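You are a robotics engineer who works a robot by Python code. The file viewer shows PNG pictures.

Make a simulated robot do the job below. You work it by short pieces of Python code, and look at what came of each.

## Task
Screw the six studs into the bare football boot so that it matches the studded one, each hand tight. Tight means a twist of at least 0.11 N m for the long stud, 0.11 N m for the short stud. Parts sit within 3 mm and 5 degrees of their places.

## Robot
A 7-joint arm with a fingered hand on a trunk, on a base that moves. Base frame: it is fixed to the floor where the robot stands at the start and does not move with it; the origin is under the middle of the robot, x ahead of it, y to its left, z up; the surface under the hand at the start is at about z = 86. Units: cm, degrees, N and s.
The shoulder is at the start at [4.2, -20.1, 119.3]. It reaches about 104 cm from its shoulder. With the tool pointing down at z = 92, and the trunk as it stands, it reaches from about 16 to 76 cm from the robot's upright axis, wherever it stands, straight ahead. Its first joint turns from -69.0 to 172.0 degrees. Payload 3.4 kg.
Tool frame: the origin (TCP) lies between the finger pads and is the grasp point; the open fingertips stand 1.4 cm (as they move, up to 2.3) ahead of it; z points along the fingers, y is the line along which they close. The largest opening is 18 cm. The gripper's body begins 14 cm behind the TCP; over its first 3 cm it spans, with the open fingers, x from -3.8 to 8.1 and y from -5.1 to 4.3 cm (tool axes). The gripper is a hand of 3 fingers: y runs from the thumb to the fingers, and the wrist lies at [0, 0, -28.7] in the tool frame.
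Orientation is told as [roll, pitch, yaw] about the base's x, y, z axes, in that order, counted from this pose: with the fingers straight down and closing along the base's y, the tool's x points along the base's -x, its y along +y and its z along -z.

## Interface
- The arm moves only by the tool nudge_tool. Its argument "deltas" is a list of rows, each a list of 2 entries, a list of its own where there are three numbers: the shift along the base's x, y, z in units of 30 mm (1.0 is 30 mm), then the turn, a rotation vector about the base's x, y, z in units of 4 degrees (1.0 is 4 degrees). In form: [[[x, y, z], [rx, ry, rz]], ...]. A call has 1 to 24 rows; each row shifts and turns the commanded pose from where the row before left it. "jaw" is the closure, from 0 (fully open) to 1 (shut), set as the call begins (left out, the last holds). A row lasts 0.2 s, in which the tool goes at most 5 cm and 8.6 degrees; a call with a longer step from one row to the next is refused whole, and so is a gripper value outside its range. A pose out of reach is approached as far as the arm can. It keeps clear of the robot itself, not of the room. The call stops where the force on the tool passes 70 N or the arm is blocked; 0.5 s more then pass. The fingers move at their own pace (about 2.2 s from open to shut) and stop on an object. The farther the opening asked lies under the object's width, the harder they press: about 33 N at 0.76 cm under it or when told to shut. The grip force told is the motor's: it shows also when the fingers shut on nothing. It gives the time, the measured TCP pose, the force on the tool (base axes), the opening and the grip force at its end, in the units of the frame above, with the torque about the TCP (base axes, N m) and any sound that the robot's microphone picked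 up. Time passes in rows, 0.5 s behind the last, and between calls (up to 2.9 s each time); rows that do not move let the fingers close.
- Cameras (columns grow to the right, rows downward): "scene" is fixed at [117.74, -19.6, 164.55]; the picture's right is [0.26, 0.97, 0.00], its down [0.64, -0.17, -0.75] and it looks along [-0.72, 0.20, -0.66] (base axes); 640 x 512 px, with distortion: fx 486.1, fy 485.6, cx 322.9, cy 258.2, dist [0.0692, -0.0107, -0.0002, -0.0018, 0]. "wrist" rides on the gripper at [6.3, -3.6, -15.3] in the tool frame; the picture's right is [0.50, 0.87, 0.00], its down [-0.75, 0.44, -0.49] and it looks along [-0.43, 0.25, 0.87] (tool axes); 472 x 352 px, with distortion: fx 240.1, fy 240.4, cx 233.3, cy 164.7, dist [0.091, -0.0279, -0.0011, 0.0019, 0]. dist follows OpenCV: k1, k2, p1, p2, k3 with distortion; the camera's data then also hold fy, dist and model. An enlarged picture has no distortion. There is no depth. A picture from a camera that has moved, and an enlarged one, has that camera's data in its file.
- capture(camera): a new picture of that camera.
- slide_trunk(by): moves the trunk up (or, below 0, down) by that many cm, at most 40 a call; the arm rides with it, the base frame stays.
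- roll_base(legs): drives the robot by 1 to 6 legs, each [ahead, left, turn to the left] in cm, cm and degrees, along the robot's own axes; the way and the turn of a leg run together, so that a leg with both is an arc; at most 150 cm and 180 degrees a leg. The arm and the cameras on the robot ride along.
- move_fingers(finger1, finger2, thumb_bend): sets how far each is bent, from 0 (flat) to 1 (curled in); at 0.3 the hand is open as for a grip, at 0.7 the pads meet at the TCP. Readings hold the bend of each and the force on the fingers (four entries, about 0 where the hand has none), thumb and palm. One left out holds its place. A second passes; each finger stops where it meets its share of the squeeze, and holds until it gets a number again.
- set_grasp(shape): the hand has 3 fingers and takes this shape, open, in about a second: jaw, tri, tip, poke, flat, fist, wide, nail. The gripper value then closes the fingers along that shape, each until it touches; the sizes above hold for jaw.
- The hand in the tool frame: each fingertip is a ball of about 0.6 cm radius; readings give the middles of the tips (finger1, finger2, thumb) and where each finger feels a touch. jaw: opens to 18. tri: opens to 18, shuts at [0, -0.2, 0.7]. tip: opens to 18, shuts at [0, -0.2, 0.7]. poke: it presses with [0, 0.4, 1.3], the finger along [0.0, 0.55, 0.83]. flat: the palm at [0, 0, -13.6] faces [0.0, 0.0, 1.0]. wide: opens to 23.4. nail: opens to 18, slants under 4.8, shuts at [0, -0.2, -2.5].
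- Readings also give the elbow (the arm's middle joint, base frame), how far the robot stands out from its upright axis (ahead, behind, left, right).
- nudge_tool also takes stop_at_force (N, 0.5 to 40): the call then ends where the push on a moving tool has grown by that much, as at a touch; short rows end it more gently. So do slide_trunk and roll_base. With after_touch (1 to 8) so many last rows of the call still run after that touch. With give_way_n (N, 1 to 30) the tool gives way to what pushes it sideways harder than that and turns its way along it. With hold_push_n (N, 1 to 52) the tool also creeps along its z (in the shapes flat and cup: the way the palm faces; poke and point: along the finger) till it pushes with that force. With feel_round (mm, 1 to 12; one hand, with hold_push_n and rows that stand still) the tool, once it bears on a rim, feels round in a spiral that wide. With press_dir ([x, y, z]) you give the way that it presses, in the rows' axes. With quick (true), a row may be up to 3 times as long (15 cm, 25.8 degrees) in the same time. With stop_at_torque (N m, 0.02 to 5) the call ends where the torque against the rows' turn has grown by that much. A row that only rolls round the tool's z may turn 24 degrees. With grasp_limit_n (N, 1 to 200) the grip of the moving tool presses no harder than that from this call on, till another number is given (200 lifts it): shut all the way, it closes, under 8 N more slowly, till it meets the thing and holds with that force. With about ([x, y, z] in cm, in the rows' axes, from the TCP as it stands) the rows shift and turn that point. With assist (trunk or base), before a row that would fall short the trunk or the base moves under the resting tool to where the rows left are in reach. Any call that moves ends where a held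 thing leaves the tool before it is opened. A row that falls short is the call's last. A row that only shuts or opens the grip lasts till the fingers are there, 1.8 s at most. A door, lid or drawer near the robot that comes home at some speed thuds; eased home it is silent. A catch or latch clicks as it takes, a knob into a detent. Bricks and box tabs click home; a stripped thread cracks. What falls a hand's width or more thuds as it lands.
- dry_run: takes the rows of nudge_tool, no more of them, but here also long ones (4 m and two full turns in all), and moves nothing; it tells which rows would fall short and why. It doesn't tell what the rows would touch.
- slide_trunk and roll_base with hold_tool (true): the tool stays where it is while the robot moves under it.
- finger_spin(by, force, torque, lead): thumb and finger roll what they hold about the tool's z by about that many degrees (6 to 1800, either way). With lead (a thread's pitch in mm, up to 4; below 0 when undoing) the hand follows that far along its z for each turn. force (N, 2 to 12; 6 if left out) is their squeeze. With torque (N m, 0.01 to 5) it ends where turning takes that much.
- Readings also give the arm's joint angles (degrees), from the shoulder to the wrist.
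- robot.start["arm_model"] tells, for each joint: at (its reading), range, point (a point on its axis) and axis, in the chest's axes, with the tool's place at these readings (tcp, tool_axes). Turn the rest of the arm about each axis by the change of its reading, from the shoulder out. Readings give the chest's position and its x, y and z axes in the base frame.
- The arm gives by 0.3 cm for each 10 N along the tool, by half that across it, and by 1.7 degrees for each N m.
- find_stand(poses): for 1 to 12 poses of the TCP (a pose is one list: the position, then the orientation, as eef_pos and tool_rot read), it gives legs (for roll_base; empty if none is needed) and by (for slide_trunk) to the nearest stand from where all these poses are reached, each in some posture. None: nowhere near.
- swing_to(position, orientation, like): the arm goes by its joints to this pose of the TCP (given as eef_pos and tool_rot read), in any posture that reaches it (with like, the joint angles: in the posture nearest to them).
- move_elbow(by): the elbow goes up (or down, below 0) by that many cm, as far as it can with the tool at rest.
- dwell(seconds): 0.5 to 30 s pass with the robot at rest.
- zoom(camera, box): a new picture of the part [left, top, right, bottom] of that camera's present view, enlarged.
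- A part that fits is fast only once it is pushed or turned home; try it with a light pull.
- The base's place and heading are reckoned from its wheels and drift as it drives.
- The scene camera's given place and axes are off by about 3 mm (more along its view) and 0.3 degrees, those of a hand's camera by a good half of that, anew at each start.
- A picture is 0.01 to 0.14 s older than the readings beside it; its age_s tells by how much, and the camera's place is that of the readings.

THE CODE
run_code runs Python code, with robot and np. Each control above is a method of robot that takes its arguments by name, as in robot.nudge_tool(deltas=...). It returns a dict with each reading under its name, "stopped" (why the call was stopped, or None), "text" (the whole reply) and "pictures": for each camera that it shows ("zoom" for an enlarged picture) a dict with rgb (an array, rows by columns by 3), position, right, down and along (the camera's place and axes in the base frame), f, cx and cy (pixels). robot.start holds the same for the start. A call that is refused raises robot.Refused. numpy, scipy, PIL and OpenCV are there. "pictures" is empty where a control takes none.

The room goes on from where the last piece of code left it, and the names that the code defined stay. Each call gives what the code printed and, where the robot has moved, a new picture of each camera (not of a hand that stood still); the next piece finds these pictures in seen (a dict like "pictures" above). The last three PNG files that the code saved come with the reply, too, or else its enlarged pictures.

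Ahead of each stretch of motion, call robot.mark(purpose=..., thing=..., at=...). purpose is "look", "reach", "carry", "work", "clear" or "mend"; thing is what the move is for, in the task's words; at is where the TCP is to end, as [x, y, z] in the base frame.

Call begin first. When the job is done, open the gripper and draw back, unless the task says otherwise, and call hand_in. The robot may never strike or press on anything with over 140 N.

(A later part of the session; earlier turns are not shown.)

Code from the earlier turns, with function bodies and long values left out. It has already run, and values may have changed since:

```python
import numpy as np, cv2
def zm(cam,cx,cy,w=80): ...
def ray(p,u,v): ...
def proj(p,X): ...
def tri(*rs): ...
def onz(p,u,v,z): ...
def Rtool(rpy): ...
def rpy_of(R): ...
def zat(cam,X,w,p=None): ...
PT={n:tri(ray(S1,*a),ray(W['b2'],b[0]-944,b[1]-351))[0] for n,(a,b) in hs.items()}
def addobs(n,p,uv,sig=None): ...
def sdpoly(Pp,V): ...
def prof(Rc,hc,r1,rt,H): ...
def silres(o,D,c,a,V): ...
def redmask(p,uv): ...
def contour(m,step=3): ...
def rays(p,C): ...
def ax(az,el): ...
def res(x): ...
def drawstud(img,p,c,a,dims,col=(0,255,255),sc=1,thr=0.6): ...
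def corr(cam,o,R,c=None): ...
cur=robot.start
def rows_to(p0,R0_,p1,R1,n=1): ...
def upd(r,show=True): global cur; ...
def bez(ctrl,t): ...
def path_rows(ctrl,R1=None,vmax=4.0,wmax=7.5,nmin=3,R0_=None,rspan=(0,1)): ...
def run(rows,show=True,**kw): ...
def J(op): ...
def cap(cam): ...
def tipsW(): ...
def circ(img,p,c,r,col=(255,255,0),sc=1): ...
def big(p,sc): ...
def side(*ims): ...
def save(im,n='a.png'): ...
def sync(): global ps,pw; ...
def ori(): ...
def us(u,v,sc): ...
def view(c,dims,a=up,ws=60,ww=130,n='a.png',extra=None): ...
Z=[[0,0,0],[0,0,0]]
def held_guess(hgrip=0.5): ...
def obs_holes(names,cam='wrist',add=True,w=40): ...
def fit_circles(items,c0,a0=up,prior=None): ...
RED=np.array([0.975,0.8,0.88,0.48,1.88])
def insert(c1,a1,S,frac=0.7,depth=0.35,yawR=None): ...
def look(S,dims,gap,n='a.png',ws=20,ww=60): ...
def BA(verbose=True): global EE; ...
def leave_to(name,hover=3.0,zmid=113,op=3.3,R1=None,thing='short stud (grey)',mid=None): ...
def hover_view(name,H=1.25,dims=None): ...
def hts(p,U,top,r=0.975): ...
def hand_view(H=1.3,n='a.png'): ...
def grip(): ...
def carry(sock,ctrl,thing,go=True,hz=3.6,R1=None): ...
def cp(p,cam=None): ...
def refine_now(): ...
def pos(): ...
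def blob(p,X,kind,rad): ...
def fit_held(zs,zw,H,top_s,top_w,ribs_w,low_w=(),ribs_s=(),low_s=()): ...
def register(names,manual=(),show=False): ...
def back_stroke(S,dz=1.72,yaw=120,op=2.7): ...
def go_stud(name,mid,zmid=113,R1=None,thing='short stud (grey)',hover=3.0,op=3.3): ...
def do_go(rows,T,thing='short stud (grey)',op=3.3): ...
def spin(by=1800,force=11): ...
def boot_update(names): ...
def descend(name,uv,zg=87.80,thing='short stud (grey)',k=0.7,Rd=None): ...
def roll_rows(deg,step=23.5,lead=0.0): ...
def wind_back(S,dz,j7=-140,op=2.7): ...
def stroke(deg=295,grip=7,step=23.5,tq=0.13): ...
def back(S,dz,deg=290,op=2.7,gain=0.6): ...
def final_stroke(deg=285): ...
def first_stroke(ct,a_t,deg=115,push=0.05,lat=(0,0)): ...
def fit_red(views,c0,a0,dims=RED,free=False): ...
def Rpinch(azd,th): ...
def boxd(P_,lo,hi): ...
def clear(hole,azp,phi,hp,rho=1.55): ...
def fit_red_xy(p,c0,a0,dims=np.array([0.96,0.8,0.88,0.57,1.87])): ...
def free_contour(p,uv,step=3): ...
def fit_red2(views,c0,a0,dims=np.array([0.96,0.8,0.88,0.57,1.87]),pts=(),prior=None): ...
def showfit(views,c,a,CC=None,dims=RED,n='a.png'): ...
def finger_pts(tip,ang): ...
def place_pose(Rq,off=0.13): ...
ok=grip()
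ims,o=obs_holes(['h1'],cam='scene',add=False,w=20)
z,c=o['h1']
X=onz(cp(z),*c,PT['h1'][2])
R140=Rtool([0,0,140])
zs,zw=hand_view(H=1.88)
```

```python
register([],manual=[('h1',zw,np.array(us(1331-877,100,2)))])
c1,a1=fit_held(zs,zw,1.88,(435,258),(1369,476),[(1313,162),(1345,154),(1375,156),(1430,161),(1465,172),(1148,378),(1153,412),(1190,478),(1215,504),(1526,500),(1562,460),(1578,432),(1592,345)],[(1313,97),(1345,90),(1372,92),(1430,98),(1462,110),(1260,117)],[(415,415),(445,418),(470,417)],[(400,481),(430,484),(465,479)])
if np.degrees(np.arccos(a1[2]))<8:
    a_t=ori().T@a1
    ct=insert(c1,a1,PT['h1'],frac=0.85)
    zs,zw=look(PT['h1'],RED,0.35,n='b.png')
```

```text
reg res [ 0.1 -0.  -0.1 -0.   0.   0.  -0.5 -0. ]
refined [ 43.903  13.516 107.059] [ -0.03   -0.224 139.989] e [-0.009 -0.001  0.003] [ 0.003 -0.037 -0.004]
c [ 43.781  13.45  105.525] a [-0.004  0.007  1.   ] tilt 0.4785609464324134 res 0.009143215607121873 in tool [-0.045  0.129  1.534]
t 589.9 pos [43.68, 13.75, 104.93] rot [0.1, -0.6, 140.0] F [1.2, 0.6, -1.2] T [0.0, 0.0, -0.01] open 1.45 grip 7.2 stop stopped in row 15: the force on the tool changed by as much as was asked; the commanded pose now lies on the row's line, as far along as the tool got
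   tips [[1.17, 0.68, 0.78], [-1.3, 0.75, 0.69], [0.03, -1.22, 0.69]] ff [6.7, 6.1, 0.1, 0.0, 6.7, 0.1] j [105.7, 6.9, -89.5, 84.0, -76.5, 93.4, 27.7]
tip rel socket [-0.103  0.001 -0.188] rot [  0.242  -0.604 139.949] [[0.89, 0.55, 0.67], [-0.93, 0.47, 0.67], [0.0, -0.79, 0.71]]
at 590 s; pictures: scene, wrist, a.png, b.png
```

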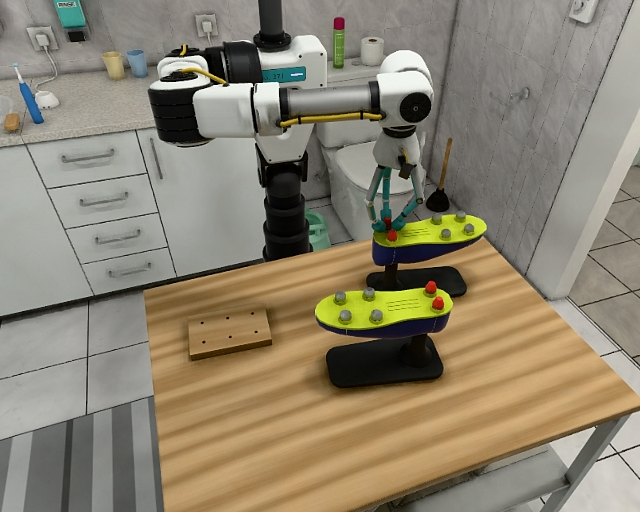

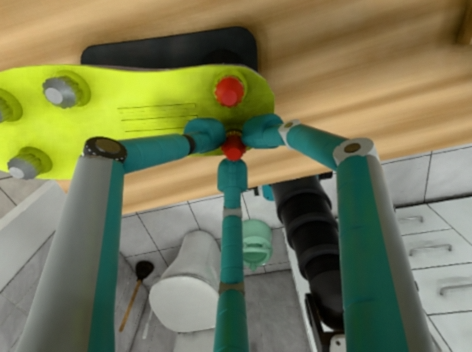

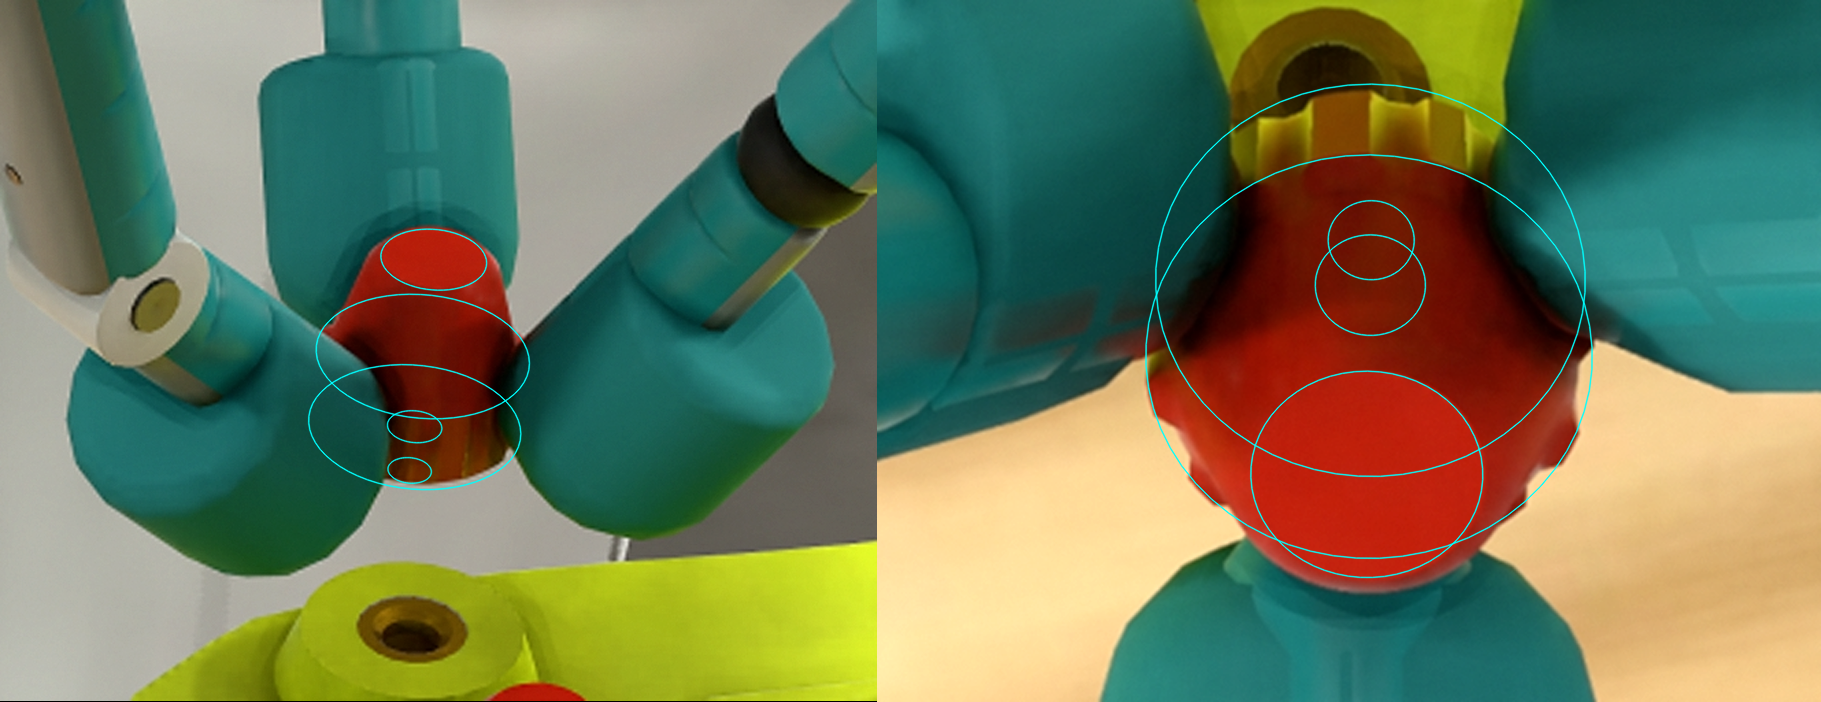

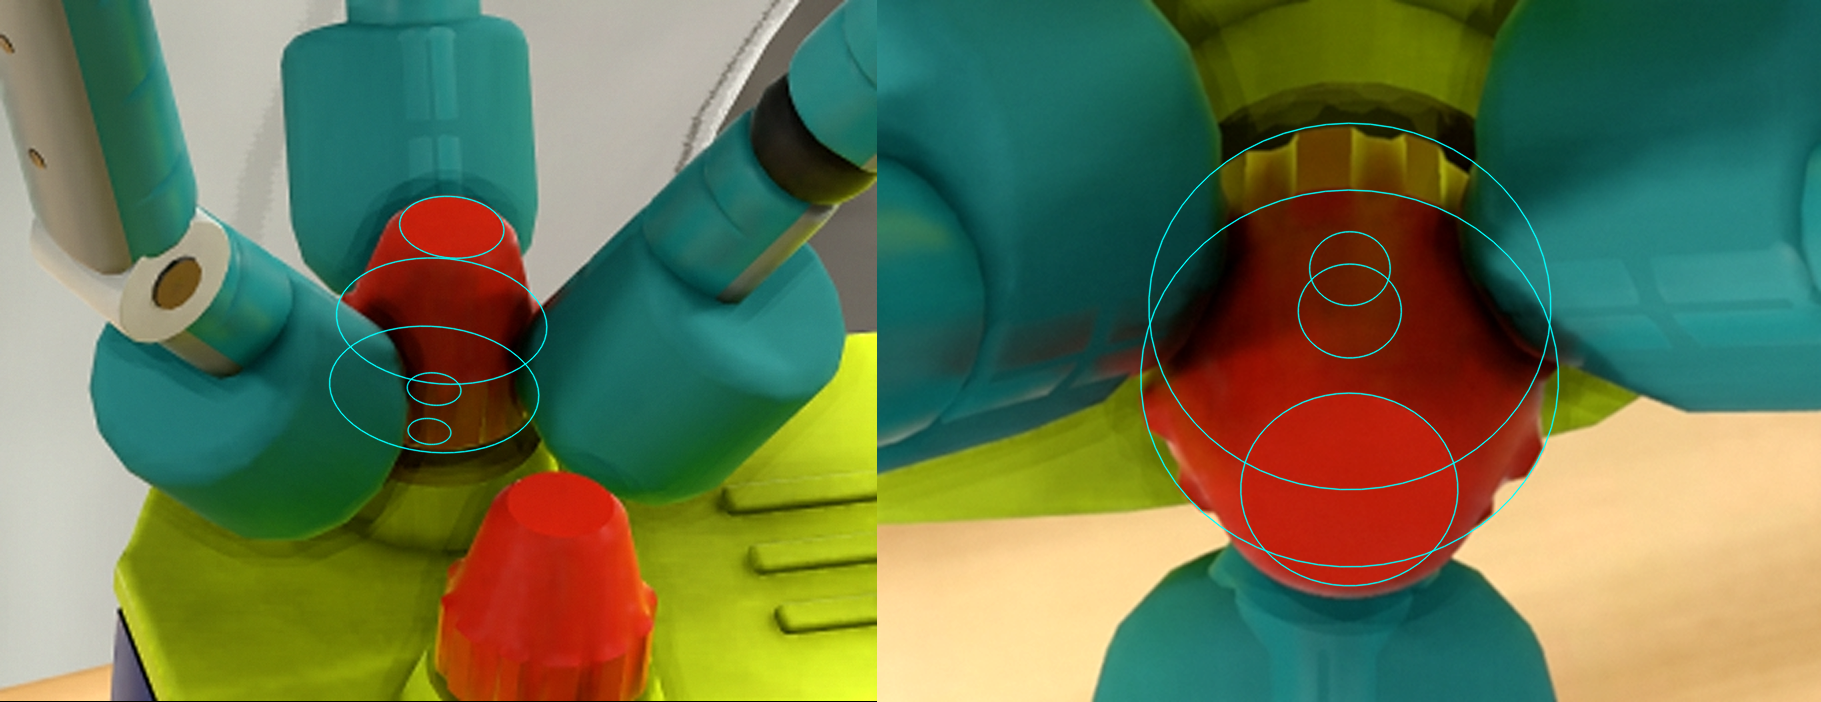

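```python
S=PT['h1']; sync(); print(pos(),rpy_of(ori()))
zs,zw=look(S,RED,0.35,ws=35,ww=90)
```

```text
[ 43.773  13.729 104.936] [  0.242  -0.604 139.949]
at 590 s; pictures: a.png
```

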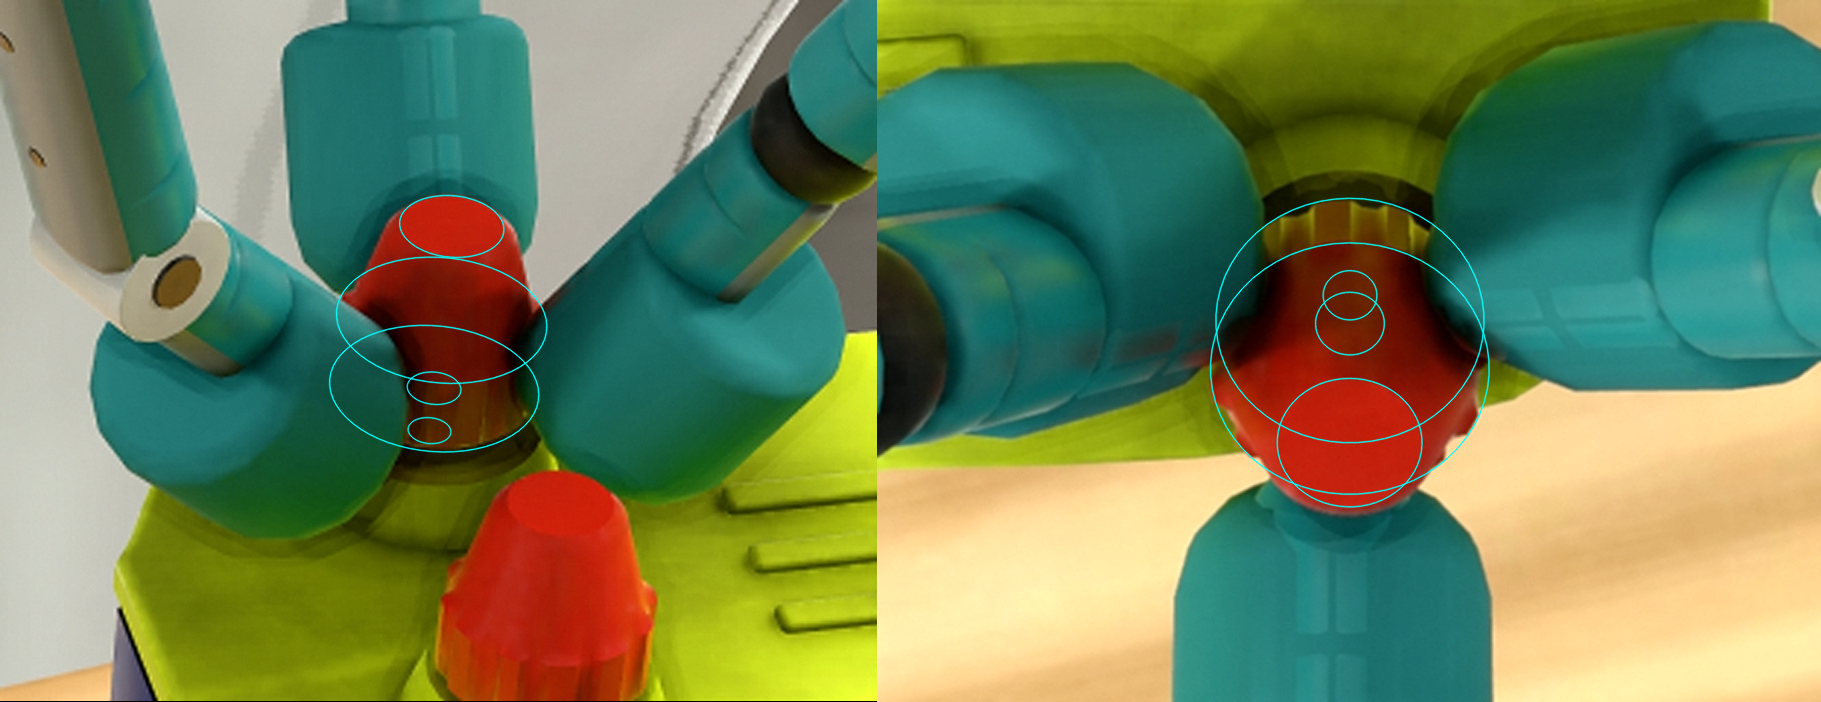

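```python
print('tip',pos()+ori()@ct,'axis',ori()@a_t)
robot.mark(purpose='work',thing='long stud',at=[43.7,13.7,104.9])
r=first_stroke(ct,a_t,120); print(r['text'])
sync(); print(pos(),rpy_of(ori()))
zs,zw=look(S,RED,0.32,ws=35,ww=90)
```

```text
tip [ 43.637  13.661 102.903] axis [0.004 0.007 1.   ]
t 593.4 pos [43.58, 13.63, 104.75] rot [0.1, -0.9, 20.1] F [1.3, -1.8, -1.1] T [-0.06, -0.02, 0.06] open 1.44 grip 6.7 stop None
   tips [[1.17, 0.68, 0.78], [-1.32, 0.74, 0.62], [0.03, -1.22, 0.69]] ff [5.8, 6.4, 0.0, 0.1, 7.7, 0.0] j [112.9, 7.3, -98.2, 86.3, -70.1, 85.7, 146.7]
clock: 593.4
eef_pos: [43.58, 13.63, 104.75]
tool_rot: [0.1, -0.9, 20.1]
wrist_force: [1.3, -1.8, -1.1]
wrist_torque: [-0.06, -0.02, 0.06]
opening: 1.44
gripper_force: 6.7
shape: jaw
bend: [0.67, 0.67, 0.67]
finger forces: [5.8, 6.4, 0.0, 0.1, 7.7, 0.0]
fingertips: [[1.17, 0.68, 0.78], [-1.32, 0.74, 0.62], [0.03, -1.22, 0.69]]
touch: [[0.81, 0.51, 0.67], [-0.84, 0.5, 0.72], [-0.01, -0.9, 0.75]]
joint angles: [112.9, 7.3, -98.2, 86.3, -70.1, 85.7, 146.7]
elbow: [40.03, -21.72, 134.45]
joints allow a turn about the tool's z of: [60.0, -320.0]
trunk travel left (down, up): [-32.2, 22.0]
robot x, y, heading: [-0.32, -0.09, -0.4]
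stands out: [54.0, 25.5, 23.8, 28.8]
chest position: [0.29, -0.24, 121.95]
chest axes: [[0.9991, 0.0001, -0.0432], [0.0, 1.0, 0.0019], [0.0432, -0.0019, 0.9991]]
[ 43.654  13.497 104.864] [ 0.173 -0.959 20.094]
at 593 s; pictures: scene, wrist, a.png
```

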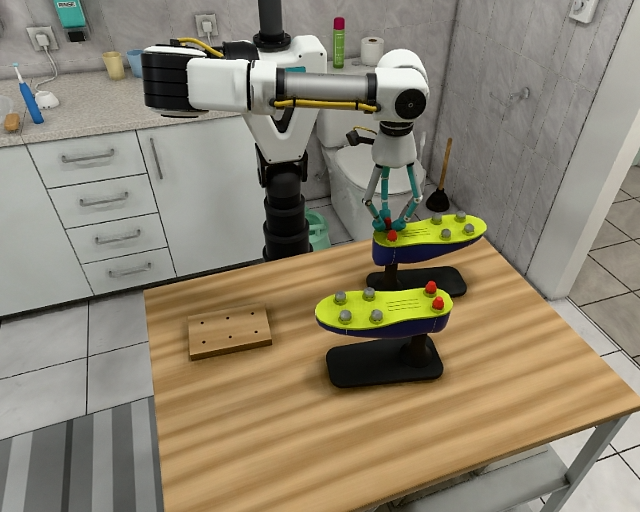

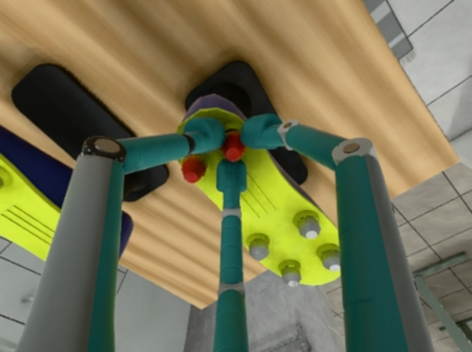

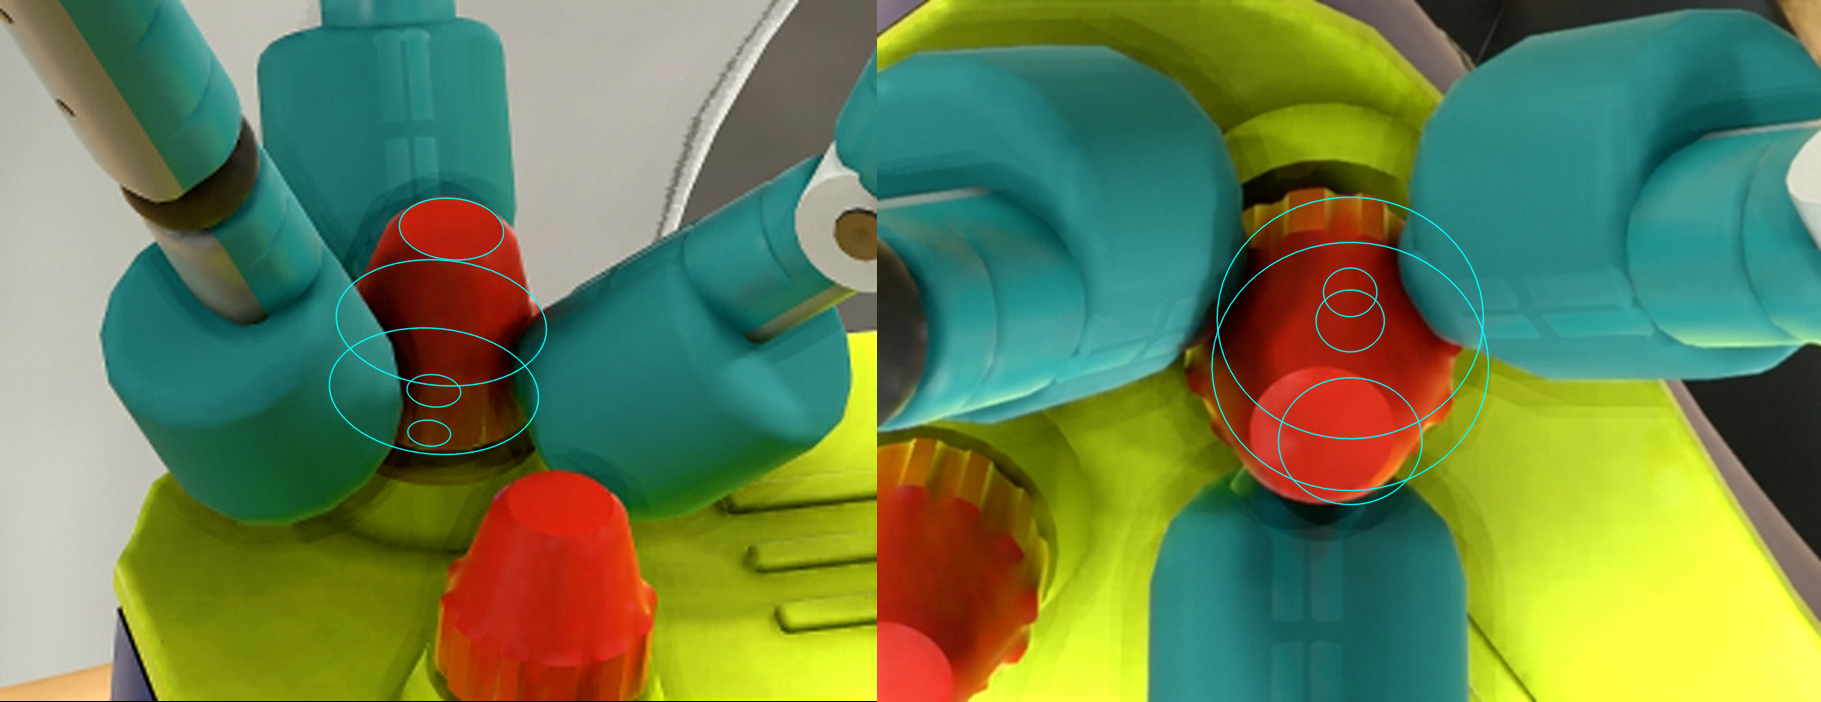

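```python
print(RED,[ (j['range']) for j in robot.start['arm_model']['joints']][-1] if 'joints' in robot.start['arm_model'] else robot.start['arm_model'].keys())
def back2(j7t=-122,rise=0.45,sink=0.38,op=2.4,lat=(0,0)):
    deg=cur['joint angles'][6]-j7t
    rows=[Z,[[lat[0]/3,lat[1]/3,rise/3],[0,0,2.0]]]+roll_rows(-(deg-16))+[[[0,0,-sink/3],[0,0,2.0]]]
    r=run(rows,jaw=J(op),stop_at_torque=0.1); sync()
    print('back2: rel',pos()-S,np.array(cur['eef_pos'])-S,'j7',cur['joint angles'][6],cur['stopped'])
    return r
r=back2(); done=120
zs,zw=look(S,RED,0.32,ws=35,ww=90)
```

```text
[0.975 0.8   0.88  0.48  1.88 ] dict_keys(['at', 'range', 'point', 'axis', 'slides', 'tcp', 'tool_axes'])
t 597.7 pos [43.55, 13.5, 104.93] rot [0.4, -0.4, -71.3] F [0.5, -0.5, -0.6] T [0.02, 0.0, 0.01] open 2.45 grip 0.1 stop None
   tips [[1.63, 0.92, 0.63], [-1.56, 0.89, 0.71], [0.0, -1.88, 0.67]] ff [0.0, 0.0, 0.0, 0.0, 0.0, 0.1] j [99.3, 6.2, -81.4, 84.9, -84.4, 100.1, -119.0]
back2: rel [-0.123 -0.155  1.834] [-0.19  -0.16   1.838] j7 -119.0 None
at 598 s; pictures: scene, wrist, a.png
```

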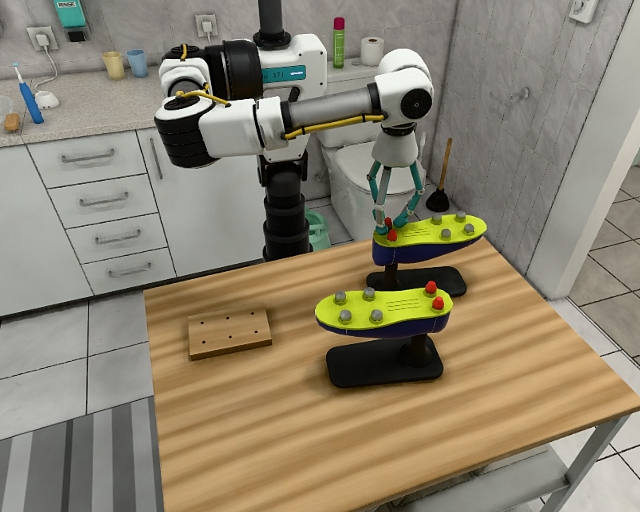

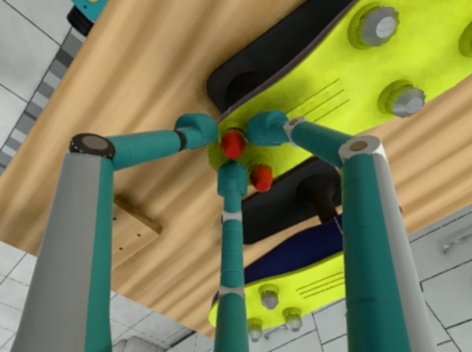

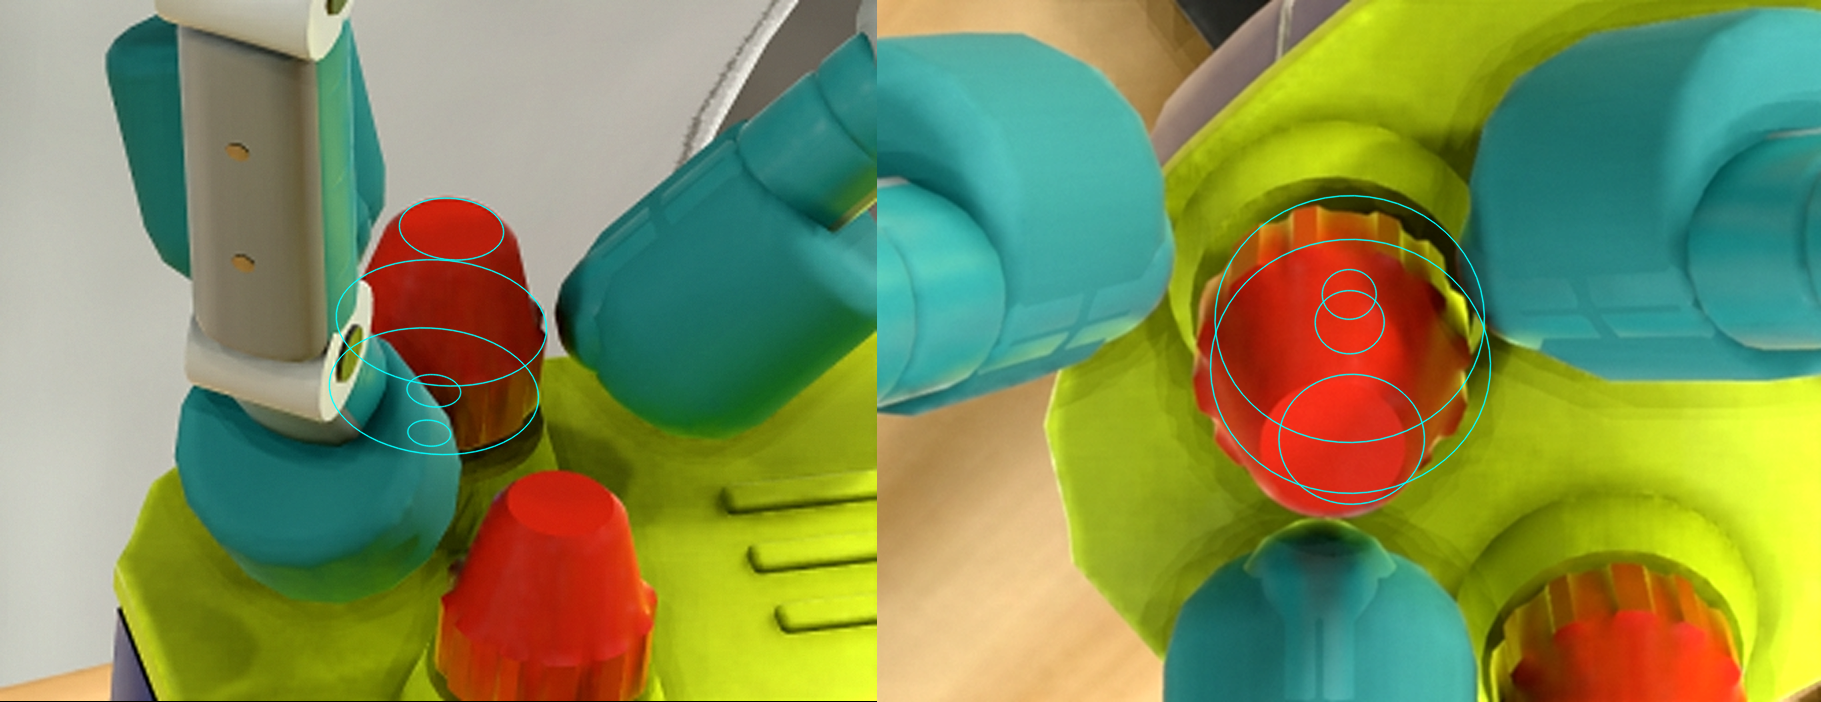

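```python
print(robot.start['arm_model']['range'][-1])
def stroke2(deg=275,grip=7,lat=(0,0),dz=0.0,tq=0.13):
    global done
    run([[[lat[0]/3,lat[1]/3,dz/3],[0,0,0]]],jaw=1.0,grasp_limit_n=grip); print('   touch',cur.get('touch'))
    y0=cur['joint angles'][6]
    r=run(roll_rows(deg,23.5,0.08),stop_at_torque=tq); done+=deg if not r['stopped'] else cur['joint angles'][6]-y0
    print('   touch',cur.get('touch'),'done',done); return r
r=stroke2(275,lat=(0.1,0.1)); sync(); print(pos()-S)
zs,zw=look(S,RED,0.35-done/360*0.08,ws=35,ww=90)
```

```text
[-172.0, 172.0]
t 598.6 pos [43.67, 13.7, 104.8] rot [0.3, -0.4, -71.5] F [-1.7, -0.2, -0.1] T [-0.02, 0.04, 0.0] open 1.73 grip 5.4 stop None
   tips [[1.21, 0.54, 0.54], [-1.14, 0.71, 0.72], [-0.04, -1.34, 0.77]] ff [4.3, 4.4, 0.1, 0.1, 5.7, 0.0] j [99.3, 6.1, -81.5, 84.5, -84.4, 100.1, -119.1]
   touch [[0.9, 0.38, 0.6], [-0.75, 0.5, 0.68], [-0.04, -1.01, 0.74]]
t 601.8 pos [43.64, 13.71, 104.76] rot [0.2, -0.8, 13.4] F [0.0, 1.2, 0.2] T [0.01, 0.01, 0.0] open 1.64 grip 7.1 stop None
   tips [[1.1, 0.7, 0.7], [-1.22, 0.57, 0.7], [0.05, -1.39, 0.65]] ff [5.7, 6.6, 0.0, 0.0, 6.4, 0.0] j [113.7, 7.1, -98.5, 85.9, -69.4, 85.7, 153.3]
   touch [[0.87, 0.54, 0.63], [-0.79, 0.4, 0.74], [0.04, -0.87, 0.69]] done 395
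[ 0.023 -0.002  1.762]
at 602 s; pictures: scene, wrist, a.png
```

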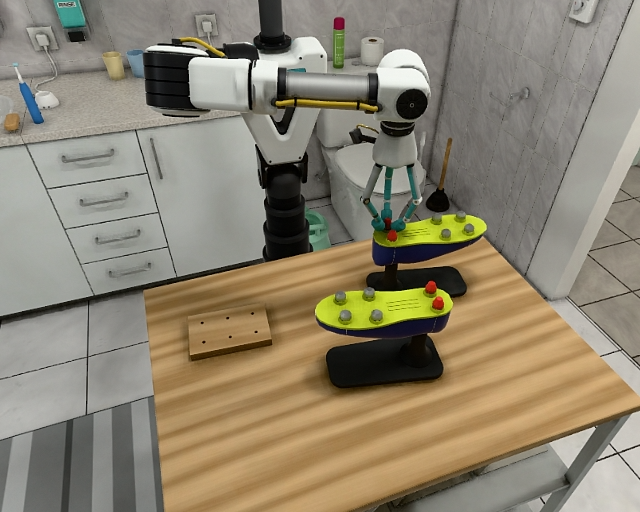

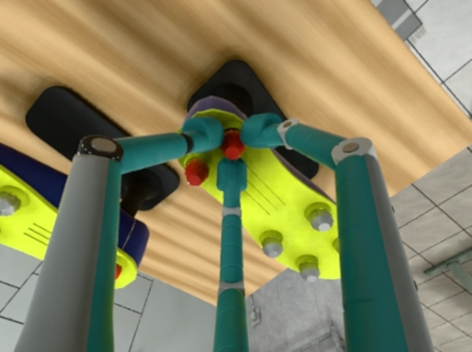

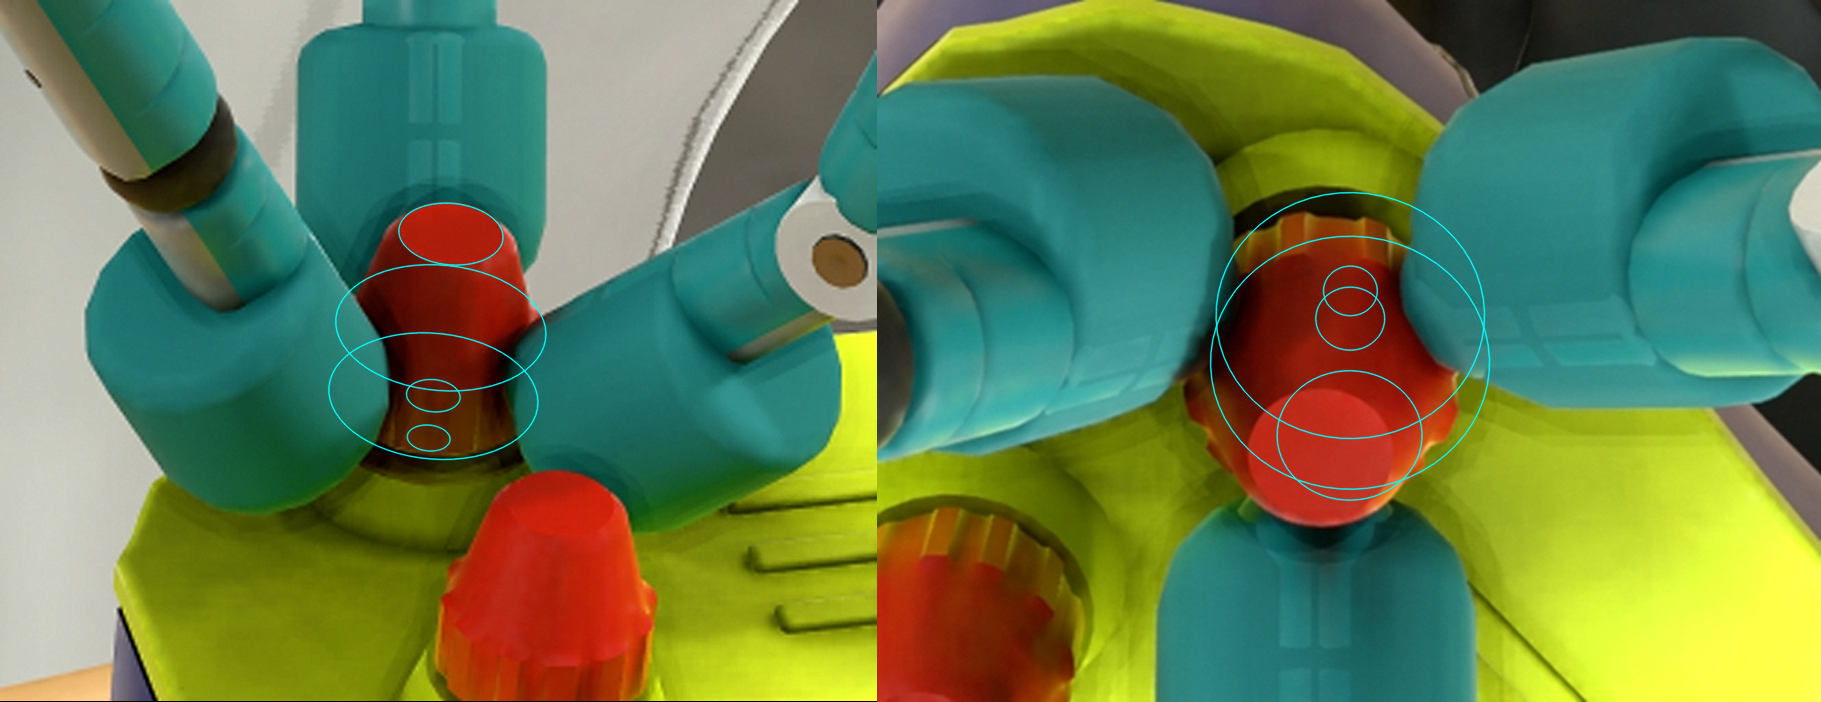

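```python
for i in range(3):
    r=back2(j7t=-122,rise=0.45,sink=0.40)
    if r['stopped']: break
    m=(pos()+np.array(cur['eef_pos']))/2-S
    lat=np.where(np.abs(m[:2])>0.1,-m[:2]*0.5,0)
    r=stroke2(275,lat=(float(lat[0]),float(lat[1])))
    if r['stopped']: break
sync(); print(pos()-S,done)
zs,zw=look(S,RED,max(0,0.35-done/360*0.08),ws=35,ww=90)
```

```text
t 606.1 pos [43.67, 13.69, 104.87] rot [0.2, -0.9, -71.1] F [-0.1, 0.3, -0.2] T [-0.03, -0.01, -0.02] open 2.43 grip 0.1 stop None
   tips [[1.61, 0.81, 0.69], [-1.63, 0.85, 0.66], [0.01, -1.76, 0.68]] ff [0.1, 0.0, 0.0, 0.0, 0.1, 0.1] j [99.6, 5.7, -81.3, 84.2, -84.4, 100.6, -119.4]
back2: rel [-0.013  0.02   1.78 ] [-0.07   0.03   1.778] j7 -119.4 None
t 607.7 pos [43.65, 13.64, 104.88] rot [0.2, -0.8, -71.3] F [-1.0, -1.0, -0.3] T [-0.04, 0.0, -0.02] open 1.65 grip 7.0 stop None
   tips [[1.13, 0.67, 0.73], [-1.11, 0.6, 0.7], [0.04, -1.37, 0.61]] ff [6.0, 6.8, 0.0, 0.0, 7.2, 0.1] j [99.6, 5.7, -81.4, 84.2, -84.3, 100.7, -119.2]
   touch [[0.83, 0.5, 0.76], [-0.84, 0.41, 0.7], [0.0, -0.95, 0.67]]
t 610.8 pos [43.64, 13.71, 104.82] rot [0.2, -0.6, 13.8] F [-0.8, -1.7, 0.5] T [-0.02, 0.0, 0.01] open 1.65 grip 6.3 stop None
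   tips [[1.13, 0.67, 0.73], [-1.11, 0.6, 0.7], [0.04, -1.37, 0.61]] ff [6.1, 5.7, 0.1, 0.0, 7.0, 0.1] j [111.9, 7.0, -97.4, 85.6, -70.8, 86.5, 153.0]
   touch [[0.92, 0.48, 0.82], [-0.8, 0.39, 0.7], [-0.04, -0.97, 0.71]] done 670
t 615.2 pos [43.67, 13.7, 104.84] rot [0.2, -0.7, -71.2] F [0.5, 0.3, 0.8] T [-0.02, 0.0, 0.0] open 2.46 grip 0.0 stop None
   tips [[1.58, 0.9, 0.75], [-1.55, 0.89, 0.67], [-0.02, -1.85, 0.74]] ff [0.1, 0.0, 0.0, 0.1, 0.0, 0.1] j [99.1, 5.7, -81.0, 84.2, -84.9, 100.9, -119.3]
back2: rel [-0.012  0.033  1.751] [-0.07   0.04   1.748] j7 -119.3 None
t 616.2 pos [43.65, 13.7, 104.82] rot [0.2, -0.7, -71.4] F [0.3, 0.2, -0.6] T [-0.02, -0.01, 0.0] open 1.64 grip 4.8 stop None
   tips [[1.13, 0.7, 0.67], [-1.24, 0.76, 0.67], [-0.06, -1.4, 0.71]] ff [3.5, 4.0, 0.0, 0.0, 4.9, 0.0] j [99.1, 5.7, -81.0, 84.3, -84.9, 100.8, -119.2]
   touch [[0.8, 0.44, 0.71], [-0.75, 0.44, 0.71], [0.0, -1.07, 0.71]]
t 619.4 pos [43.48, 13.64, 104.7] rot [0.2, -0.6, 13.5] F [-0.9, -0.7, 2.2] T [-0.02, 0.0, 0.02] open 1.58 grip 5.5 stop None
   tips [[1.13, 0.7, 0.67], [-1.23, 0.58, 0.68], [-0.06, -1.4, 0.71]] ff [4.4, 4.2, 0.1, 0.1, 4.9, 0.0] j [112.1, 7.1, -96.6, 85.7, -71.0, 87.2, 153.5]
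   touch [[0.83, 0.49, 0.71], [-0.77, 0.36, 0.71], [-0.02, -1.02, 0.6]] done 945
t 623.8 pos [43.71, 13.78, 104.62] rot [0.5, -0.5, -70.7] F [0.5, 0.1, 0.8] T [0.04, 0.0, -0.01] open 2.34 grip 0.1 stop None
   tips [[1.5, 0.95, 0.69], [-1.63, 0.92, 0.79], [-0.05, -1.75, 0.65]] ff [0.1, 0.1, 0.0, 0.0, 0.0, 0.0] j [101.2, 6.1, -83.5, 84.5, -82.8, 98.5, -119.8]
back2: rel [-0.009  0.063  1.604] [-0.03   0.12   1.528] j7 -119.8 None
t 624.7 pos [43.7, 13.73, 104.73] rot [0.4, -0.6, -71.0] F [-0.9, 0.9, 0.2] T [0.01, -0.03, 0.02] open 1.68 grip 6.6 stop None
   tips [[1.15, 0.69, 0.73], [-1.22, 0.65, 0.75], [0.02, -1.38, 0.69]] ff [5.1, 5.5, 0.1, 0.0, 6.8, 0.0] j [101.2, 6.1, -83.4, 84.6, -82.7, 98.6, -119.7]
   touch [[0.81, 0.44, 0.71], [-0.8, 0.5, 0.74], [-0.14, -1.0, 0.65]]
t 627.9 pos [43.66, 13.7, 104.68] rot [0.1, -0.7, 13.9] F [-2.6, -0.3, 0.0] T [0.02, 0.03, 0.04] open 1.61 grip 7.1 stop None
   tips [[1.15, 0.69, 0.73], [-1.21, 0.57, 0.65], [0.02, -1.38, 0.69]] ff [6.3, 6.2, 0.0, 0.0, 6.9, 0.0] j [114.3, 6.7, -101.1, 85.8, -68.0, 83.4, 151.9]
   touch [[0.83, 0.44, 0.67], [-0.84, 0.51, 0.68], [0.02, -0.96, 0.68]] done 1220
[-0.005  0.085  1.639] 1220
at 628 s; pictures: scene, wrist, a.png
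```

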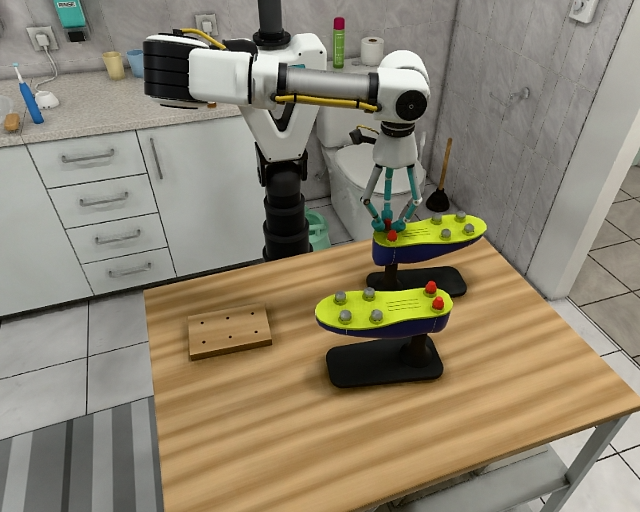

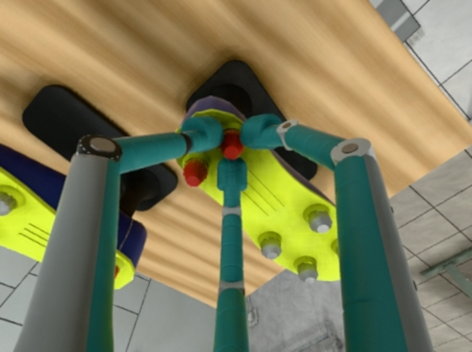

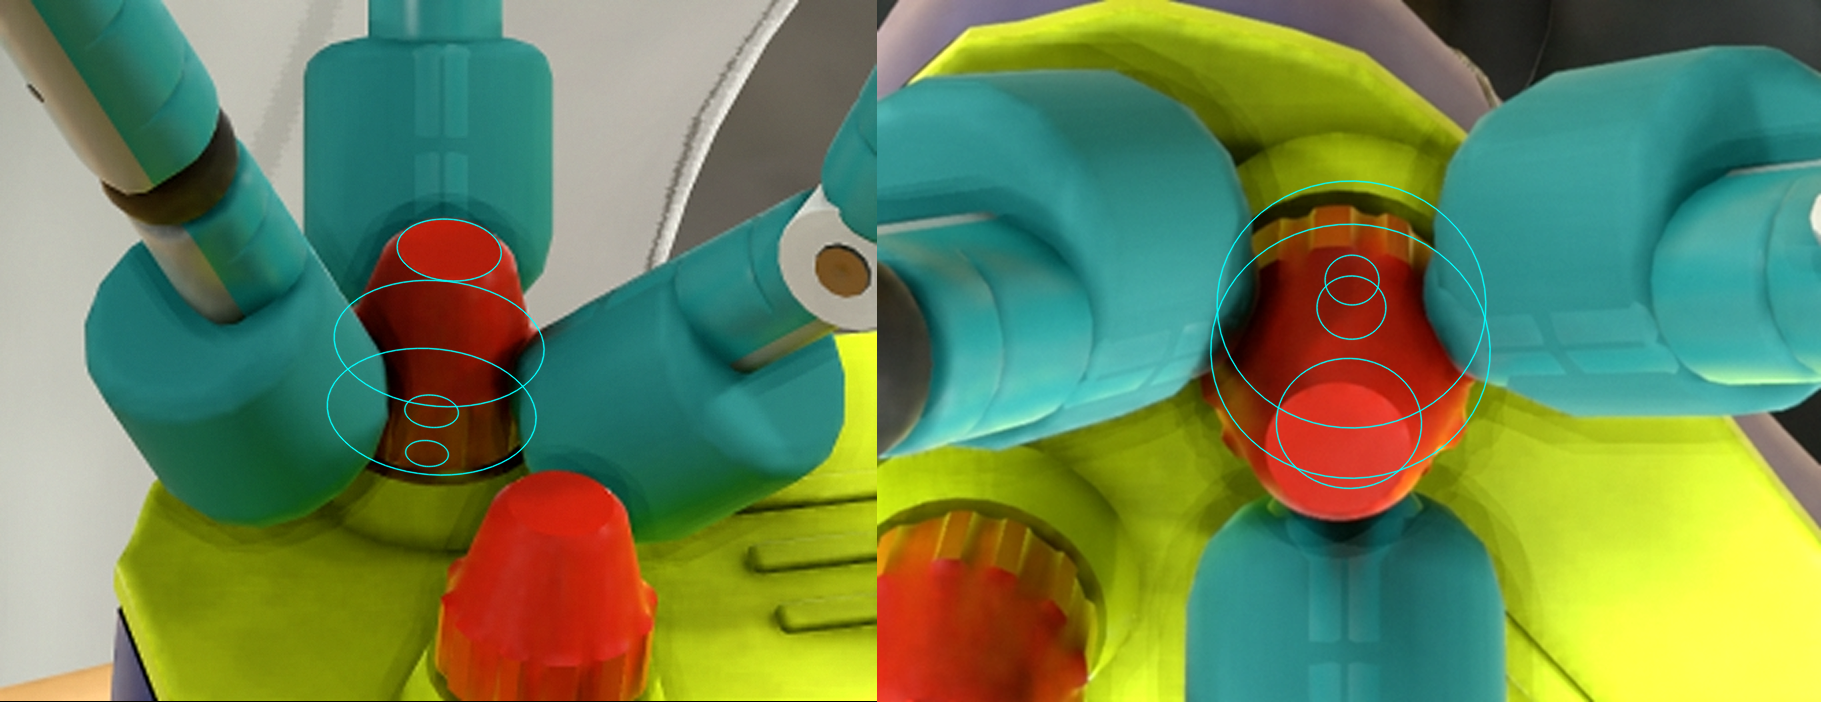

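```python
r=back2(j7t=-129,rise=0.5,sink=0.48)
if not r['stopped']:
    run([Z],jaw=1.0,grasp_limit_n=15); print('   touch',cur.get('touch'))
    w=[10]+[22]*7+[18,14,10]+[6.4]*13; print(sum(w),len(w))
    y0=cur['joint angles'][6]
    r=run([[[0,0,float(-0.08*x/360/3)],[0,0,float(-x/4)]] for x in w],stop_at_torque=0.15)
    print(r['text']); print('turned',cur['joint angles'][6]-y0); sync()
zs,zw=look(S,RED,0,ws=35,ww=90)
```

```text
t 632.2 pos [43.68, 13.68, 104.64] rot [0.4, -0.4, -65.1] F [-0.2, 0.4, 0.1] T [0.02, 0.02, -0.01] open 2.35 grip 0.1 stop None
   tips [[1.57, 0.93, 0.72], [-1.61, 0.88, 0.81], [-0.02, -1.86, 0.71]] ff [0.1, 0.0, 0.1, 0.0, 0.1, 0.0] j [99.3, 6.1, -81.9, 84.5, -84.4, 99.6, -125.5]
back2: rel [0.004 0.12  1.654] [-0.06   0.02   1.548] j7 -125.5 None
t 633.2 pos [43.63, 13.63, 104.61] rot [0.1, -0.9, -65.1] F [-0.6, -1.1, -1.1] T [-0.02, 0.02, -0.02] open 1.56 grip 15.2 stop None
   tips [[1.0, 0.72, 0.76], [-0.97, 0.75, 0.64], [0.09, -1.36, 0.76]] ff [12.5, 13.2, 0.1, 0.0, 16.0, 0.0] j [99.4, 5.8, -82.1, 84.3, -84.3, 99.9, -125.5]
   touch [[0.74, 0.53, 0.65], [-0.79, 0.52, 0.71], [0.03, -1.03, 0.72]]
289.2 24
t 637.5 pos [43.57, 13.65, 104.6] rot [0.3, -0.9, 54.0] F [-1.1, 2.0, 0.4] T [0.04, -0.01, 0.16] open 1.58 grip 14.9 stop stopped in row 18: the torque grew by the amount asked; the commanded pose is now the measured one
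   tips [[1.15, 0.51, 0.69], [-0.84, 0.65, 0.72], [0.09, -1.36, 0.76]] ff [14.2, 14.4, 0.0, 0.1, 15.1, 0.0] j [112.6, 7.5, -96.9, 85.9, -70.1, 86.5, 112.7]
clock: 637.5
eef_pos: [43.57, 13.65, 104.6]
tool_rot: [0.3, -0.9, 54.0]
wrist_force: [-1.1, 2.0, 0.4]
wrist_torque: [0.04, -0.01, 0.16]
opening: 1.58
gripper_force: 14.9
shape: jaw
bend: [0.67, 0.68, 0.66]
finger forces: [14.2, 14.4, 0.0, 0.1, 15.1, 0.0]
fingertips: [[1.15, 0.51, 0.69], [-0.84, 0.65, 0.72], [0.09, -1.36, 0.76]]
touch: [[0.95, 0.31, 0.72], [-0.61, 0.42, 0.66], [0.03, -1.05, 0.72]]
joint angles: [112.6, 7.5, -96.9, 85.9, -70.1, 86.5, 112.7]
elbow: [40.29, -21.81, 132.93]
joints allow a turn about the tool's z of: [60.0, -290.0]
trunk travel left (down, up): [-31.5, 22.7]
robot x, y, heading: [-0.32, -0.09, -0.4]
stands out: [54.3, 25.5, 23.8, 28.8]
chest position: [0.34, -0.21, 121.19]
chest axes: [[0.9989, 0.0001, -0.0478], [0.0, 1.0, 0.0014], [0.0478, -0.0014, 0.9989]]
stopped in row 18: the torque grew by the amount asked; the commanded pose is now the measured one
turned 238.2
at 638 s; pictures: scene, wrist, a.png
```

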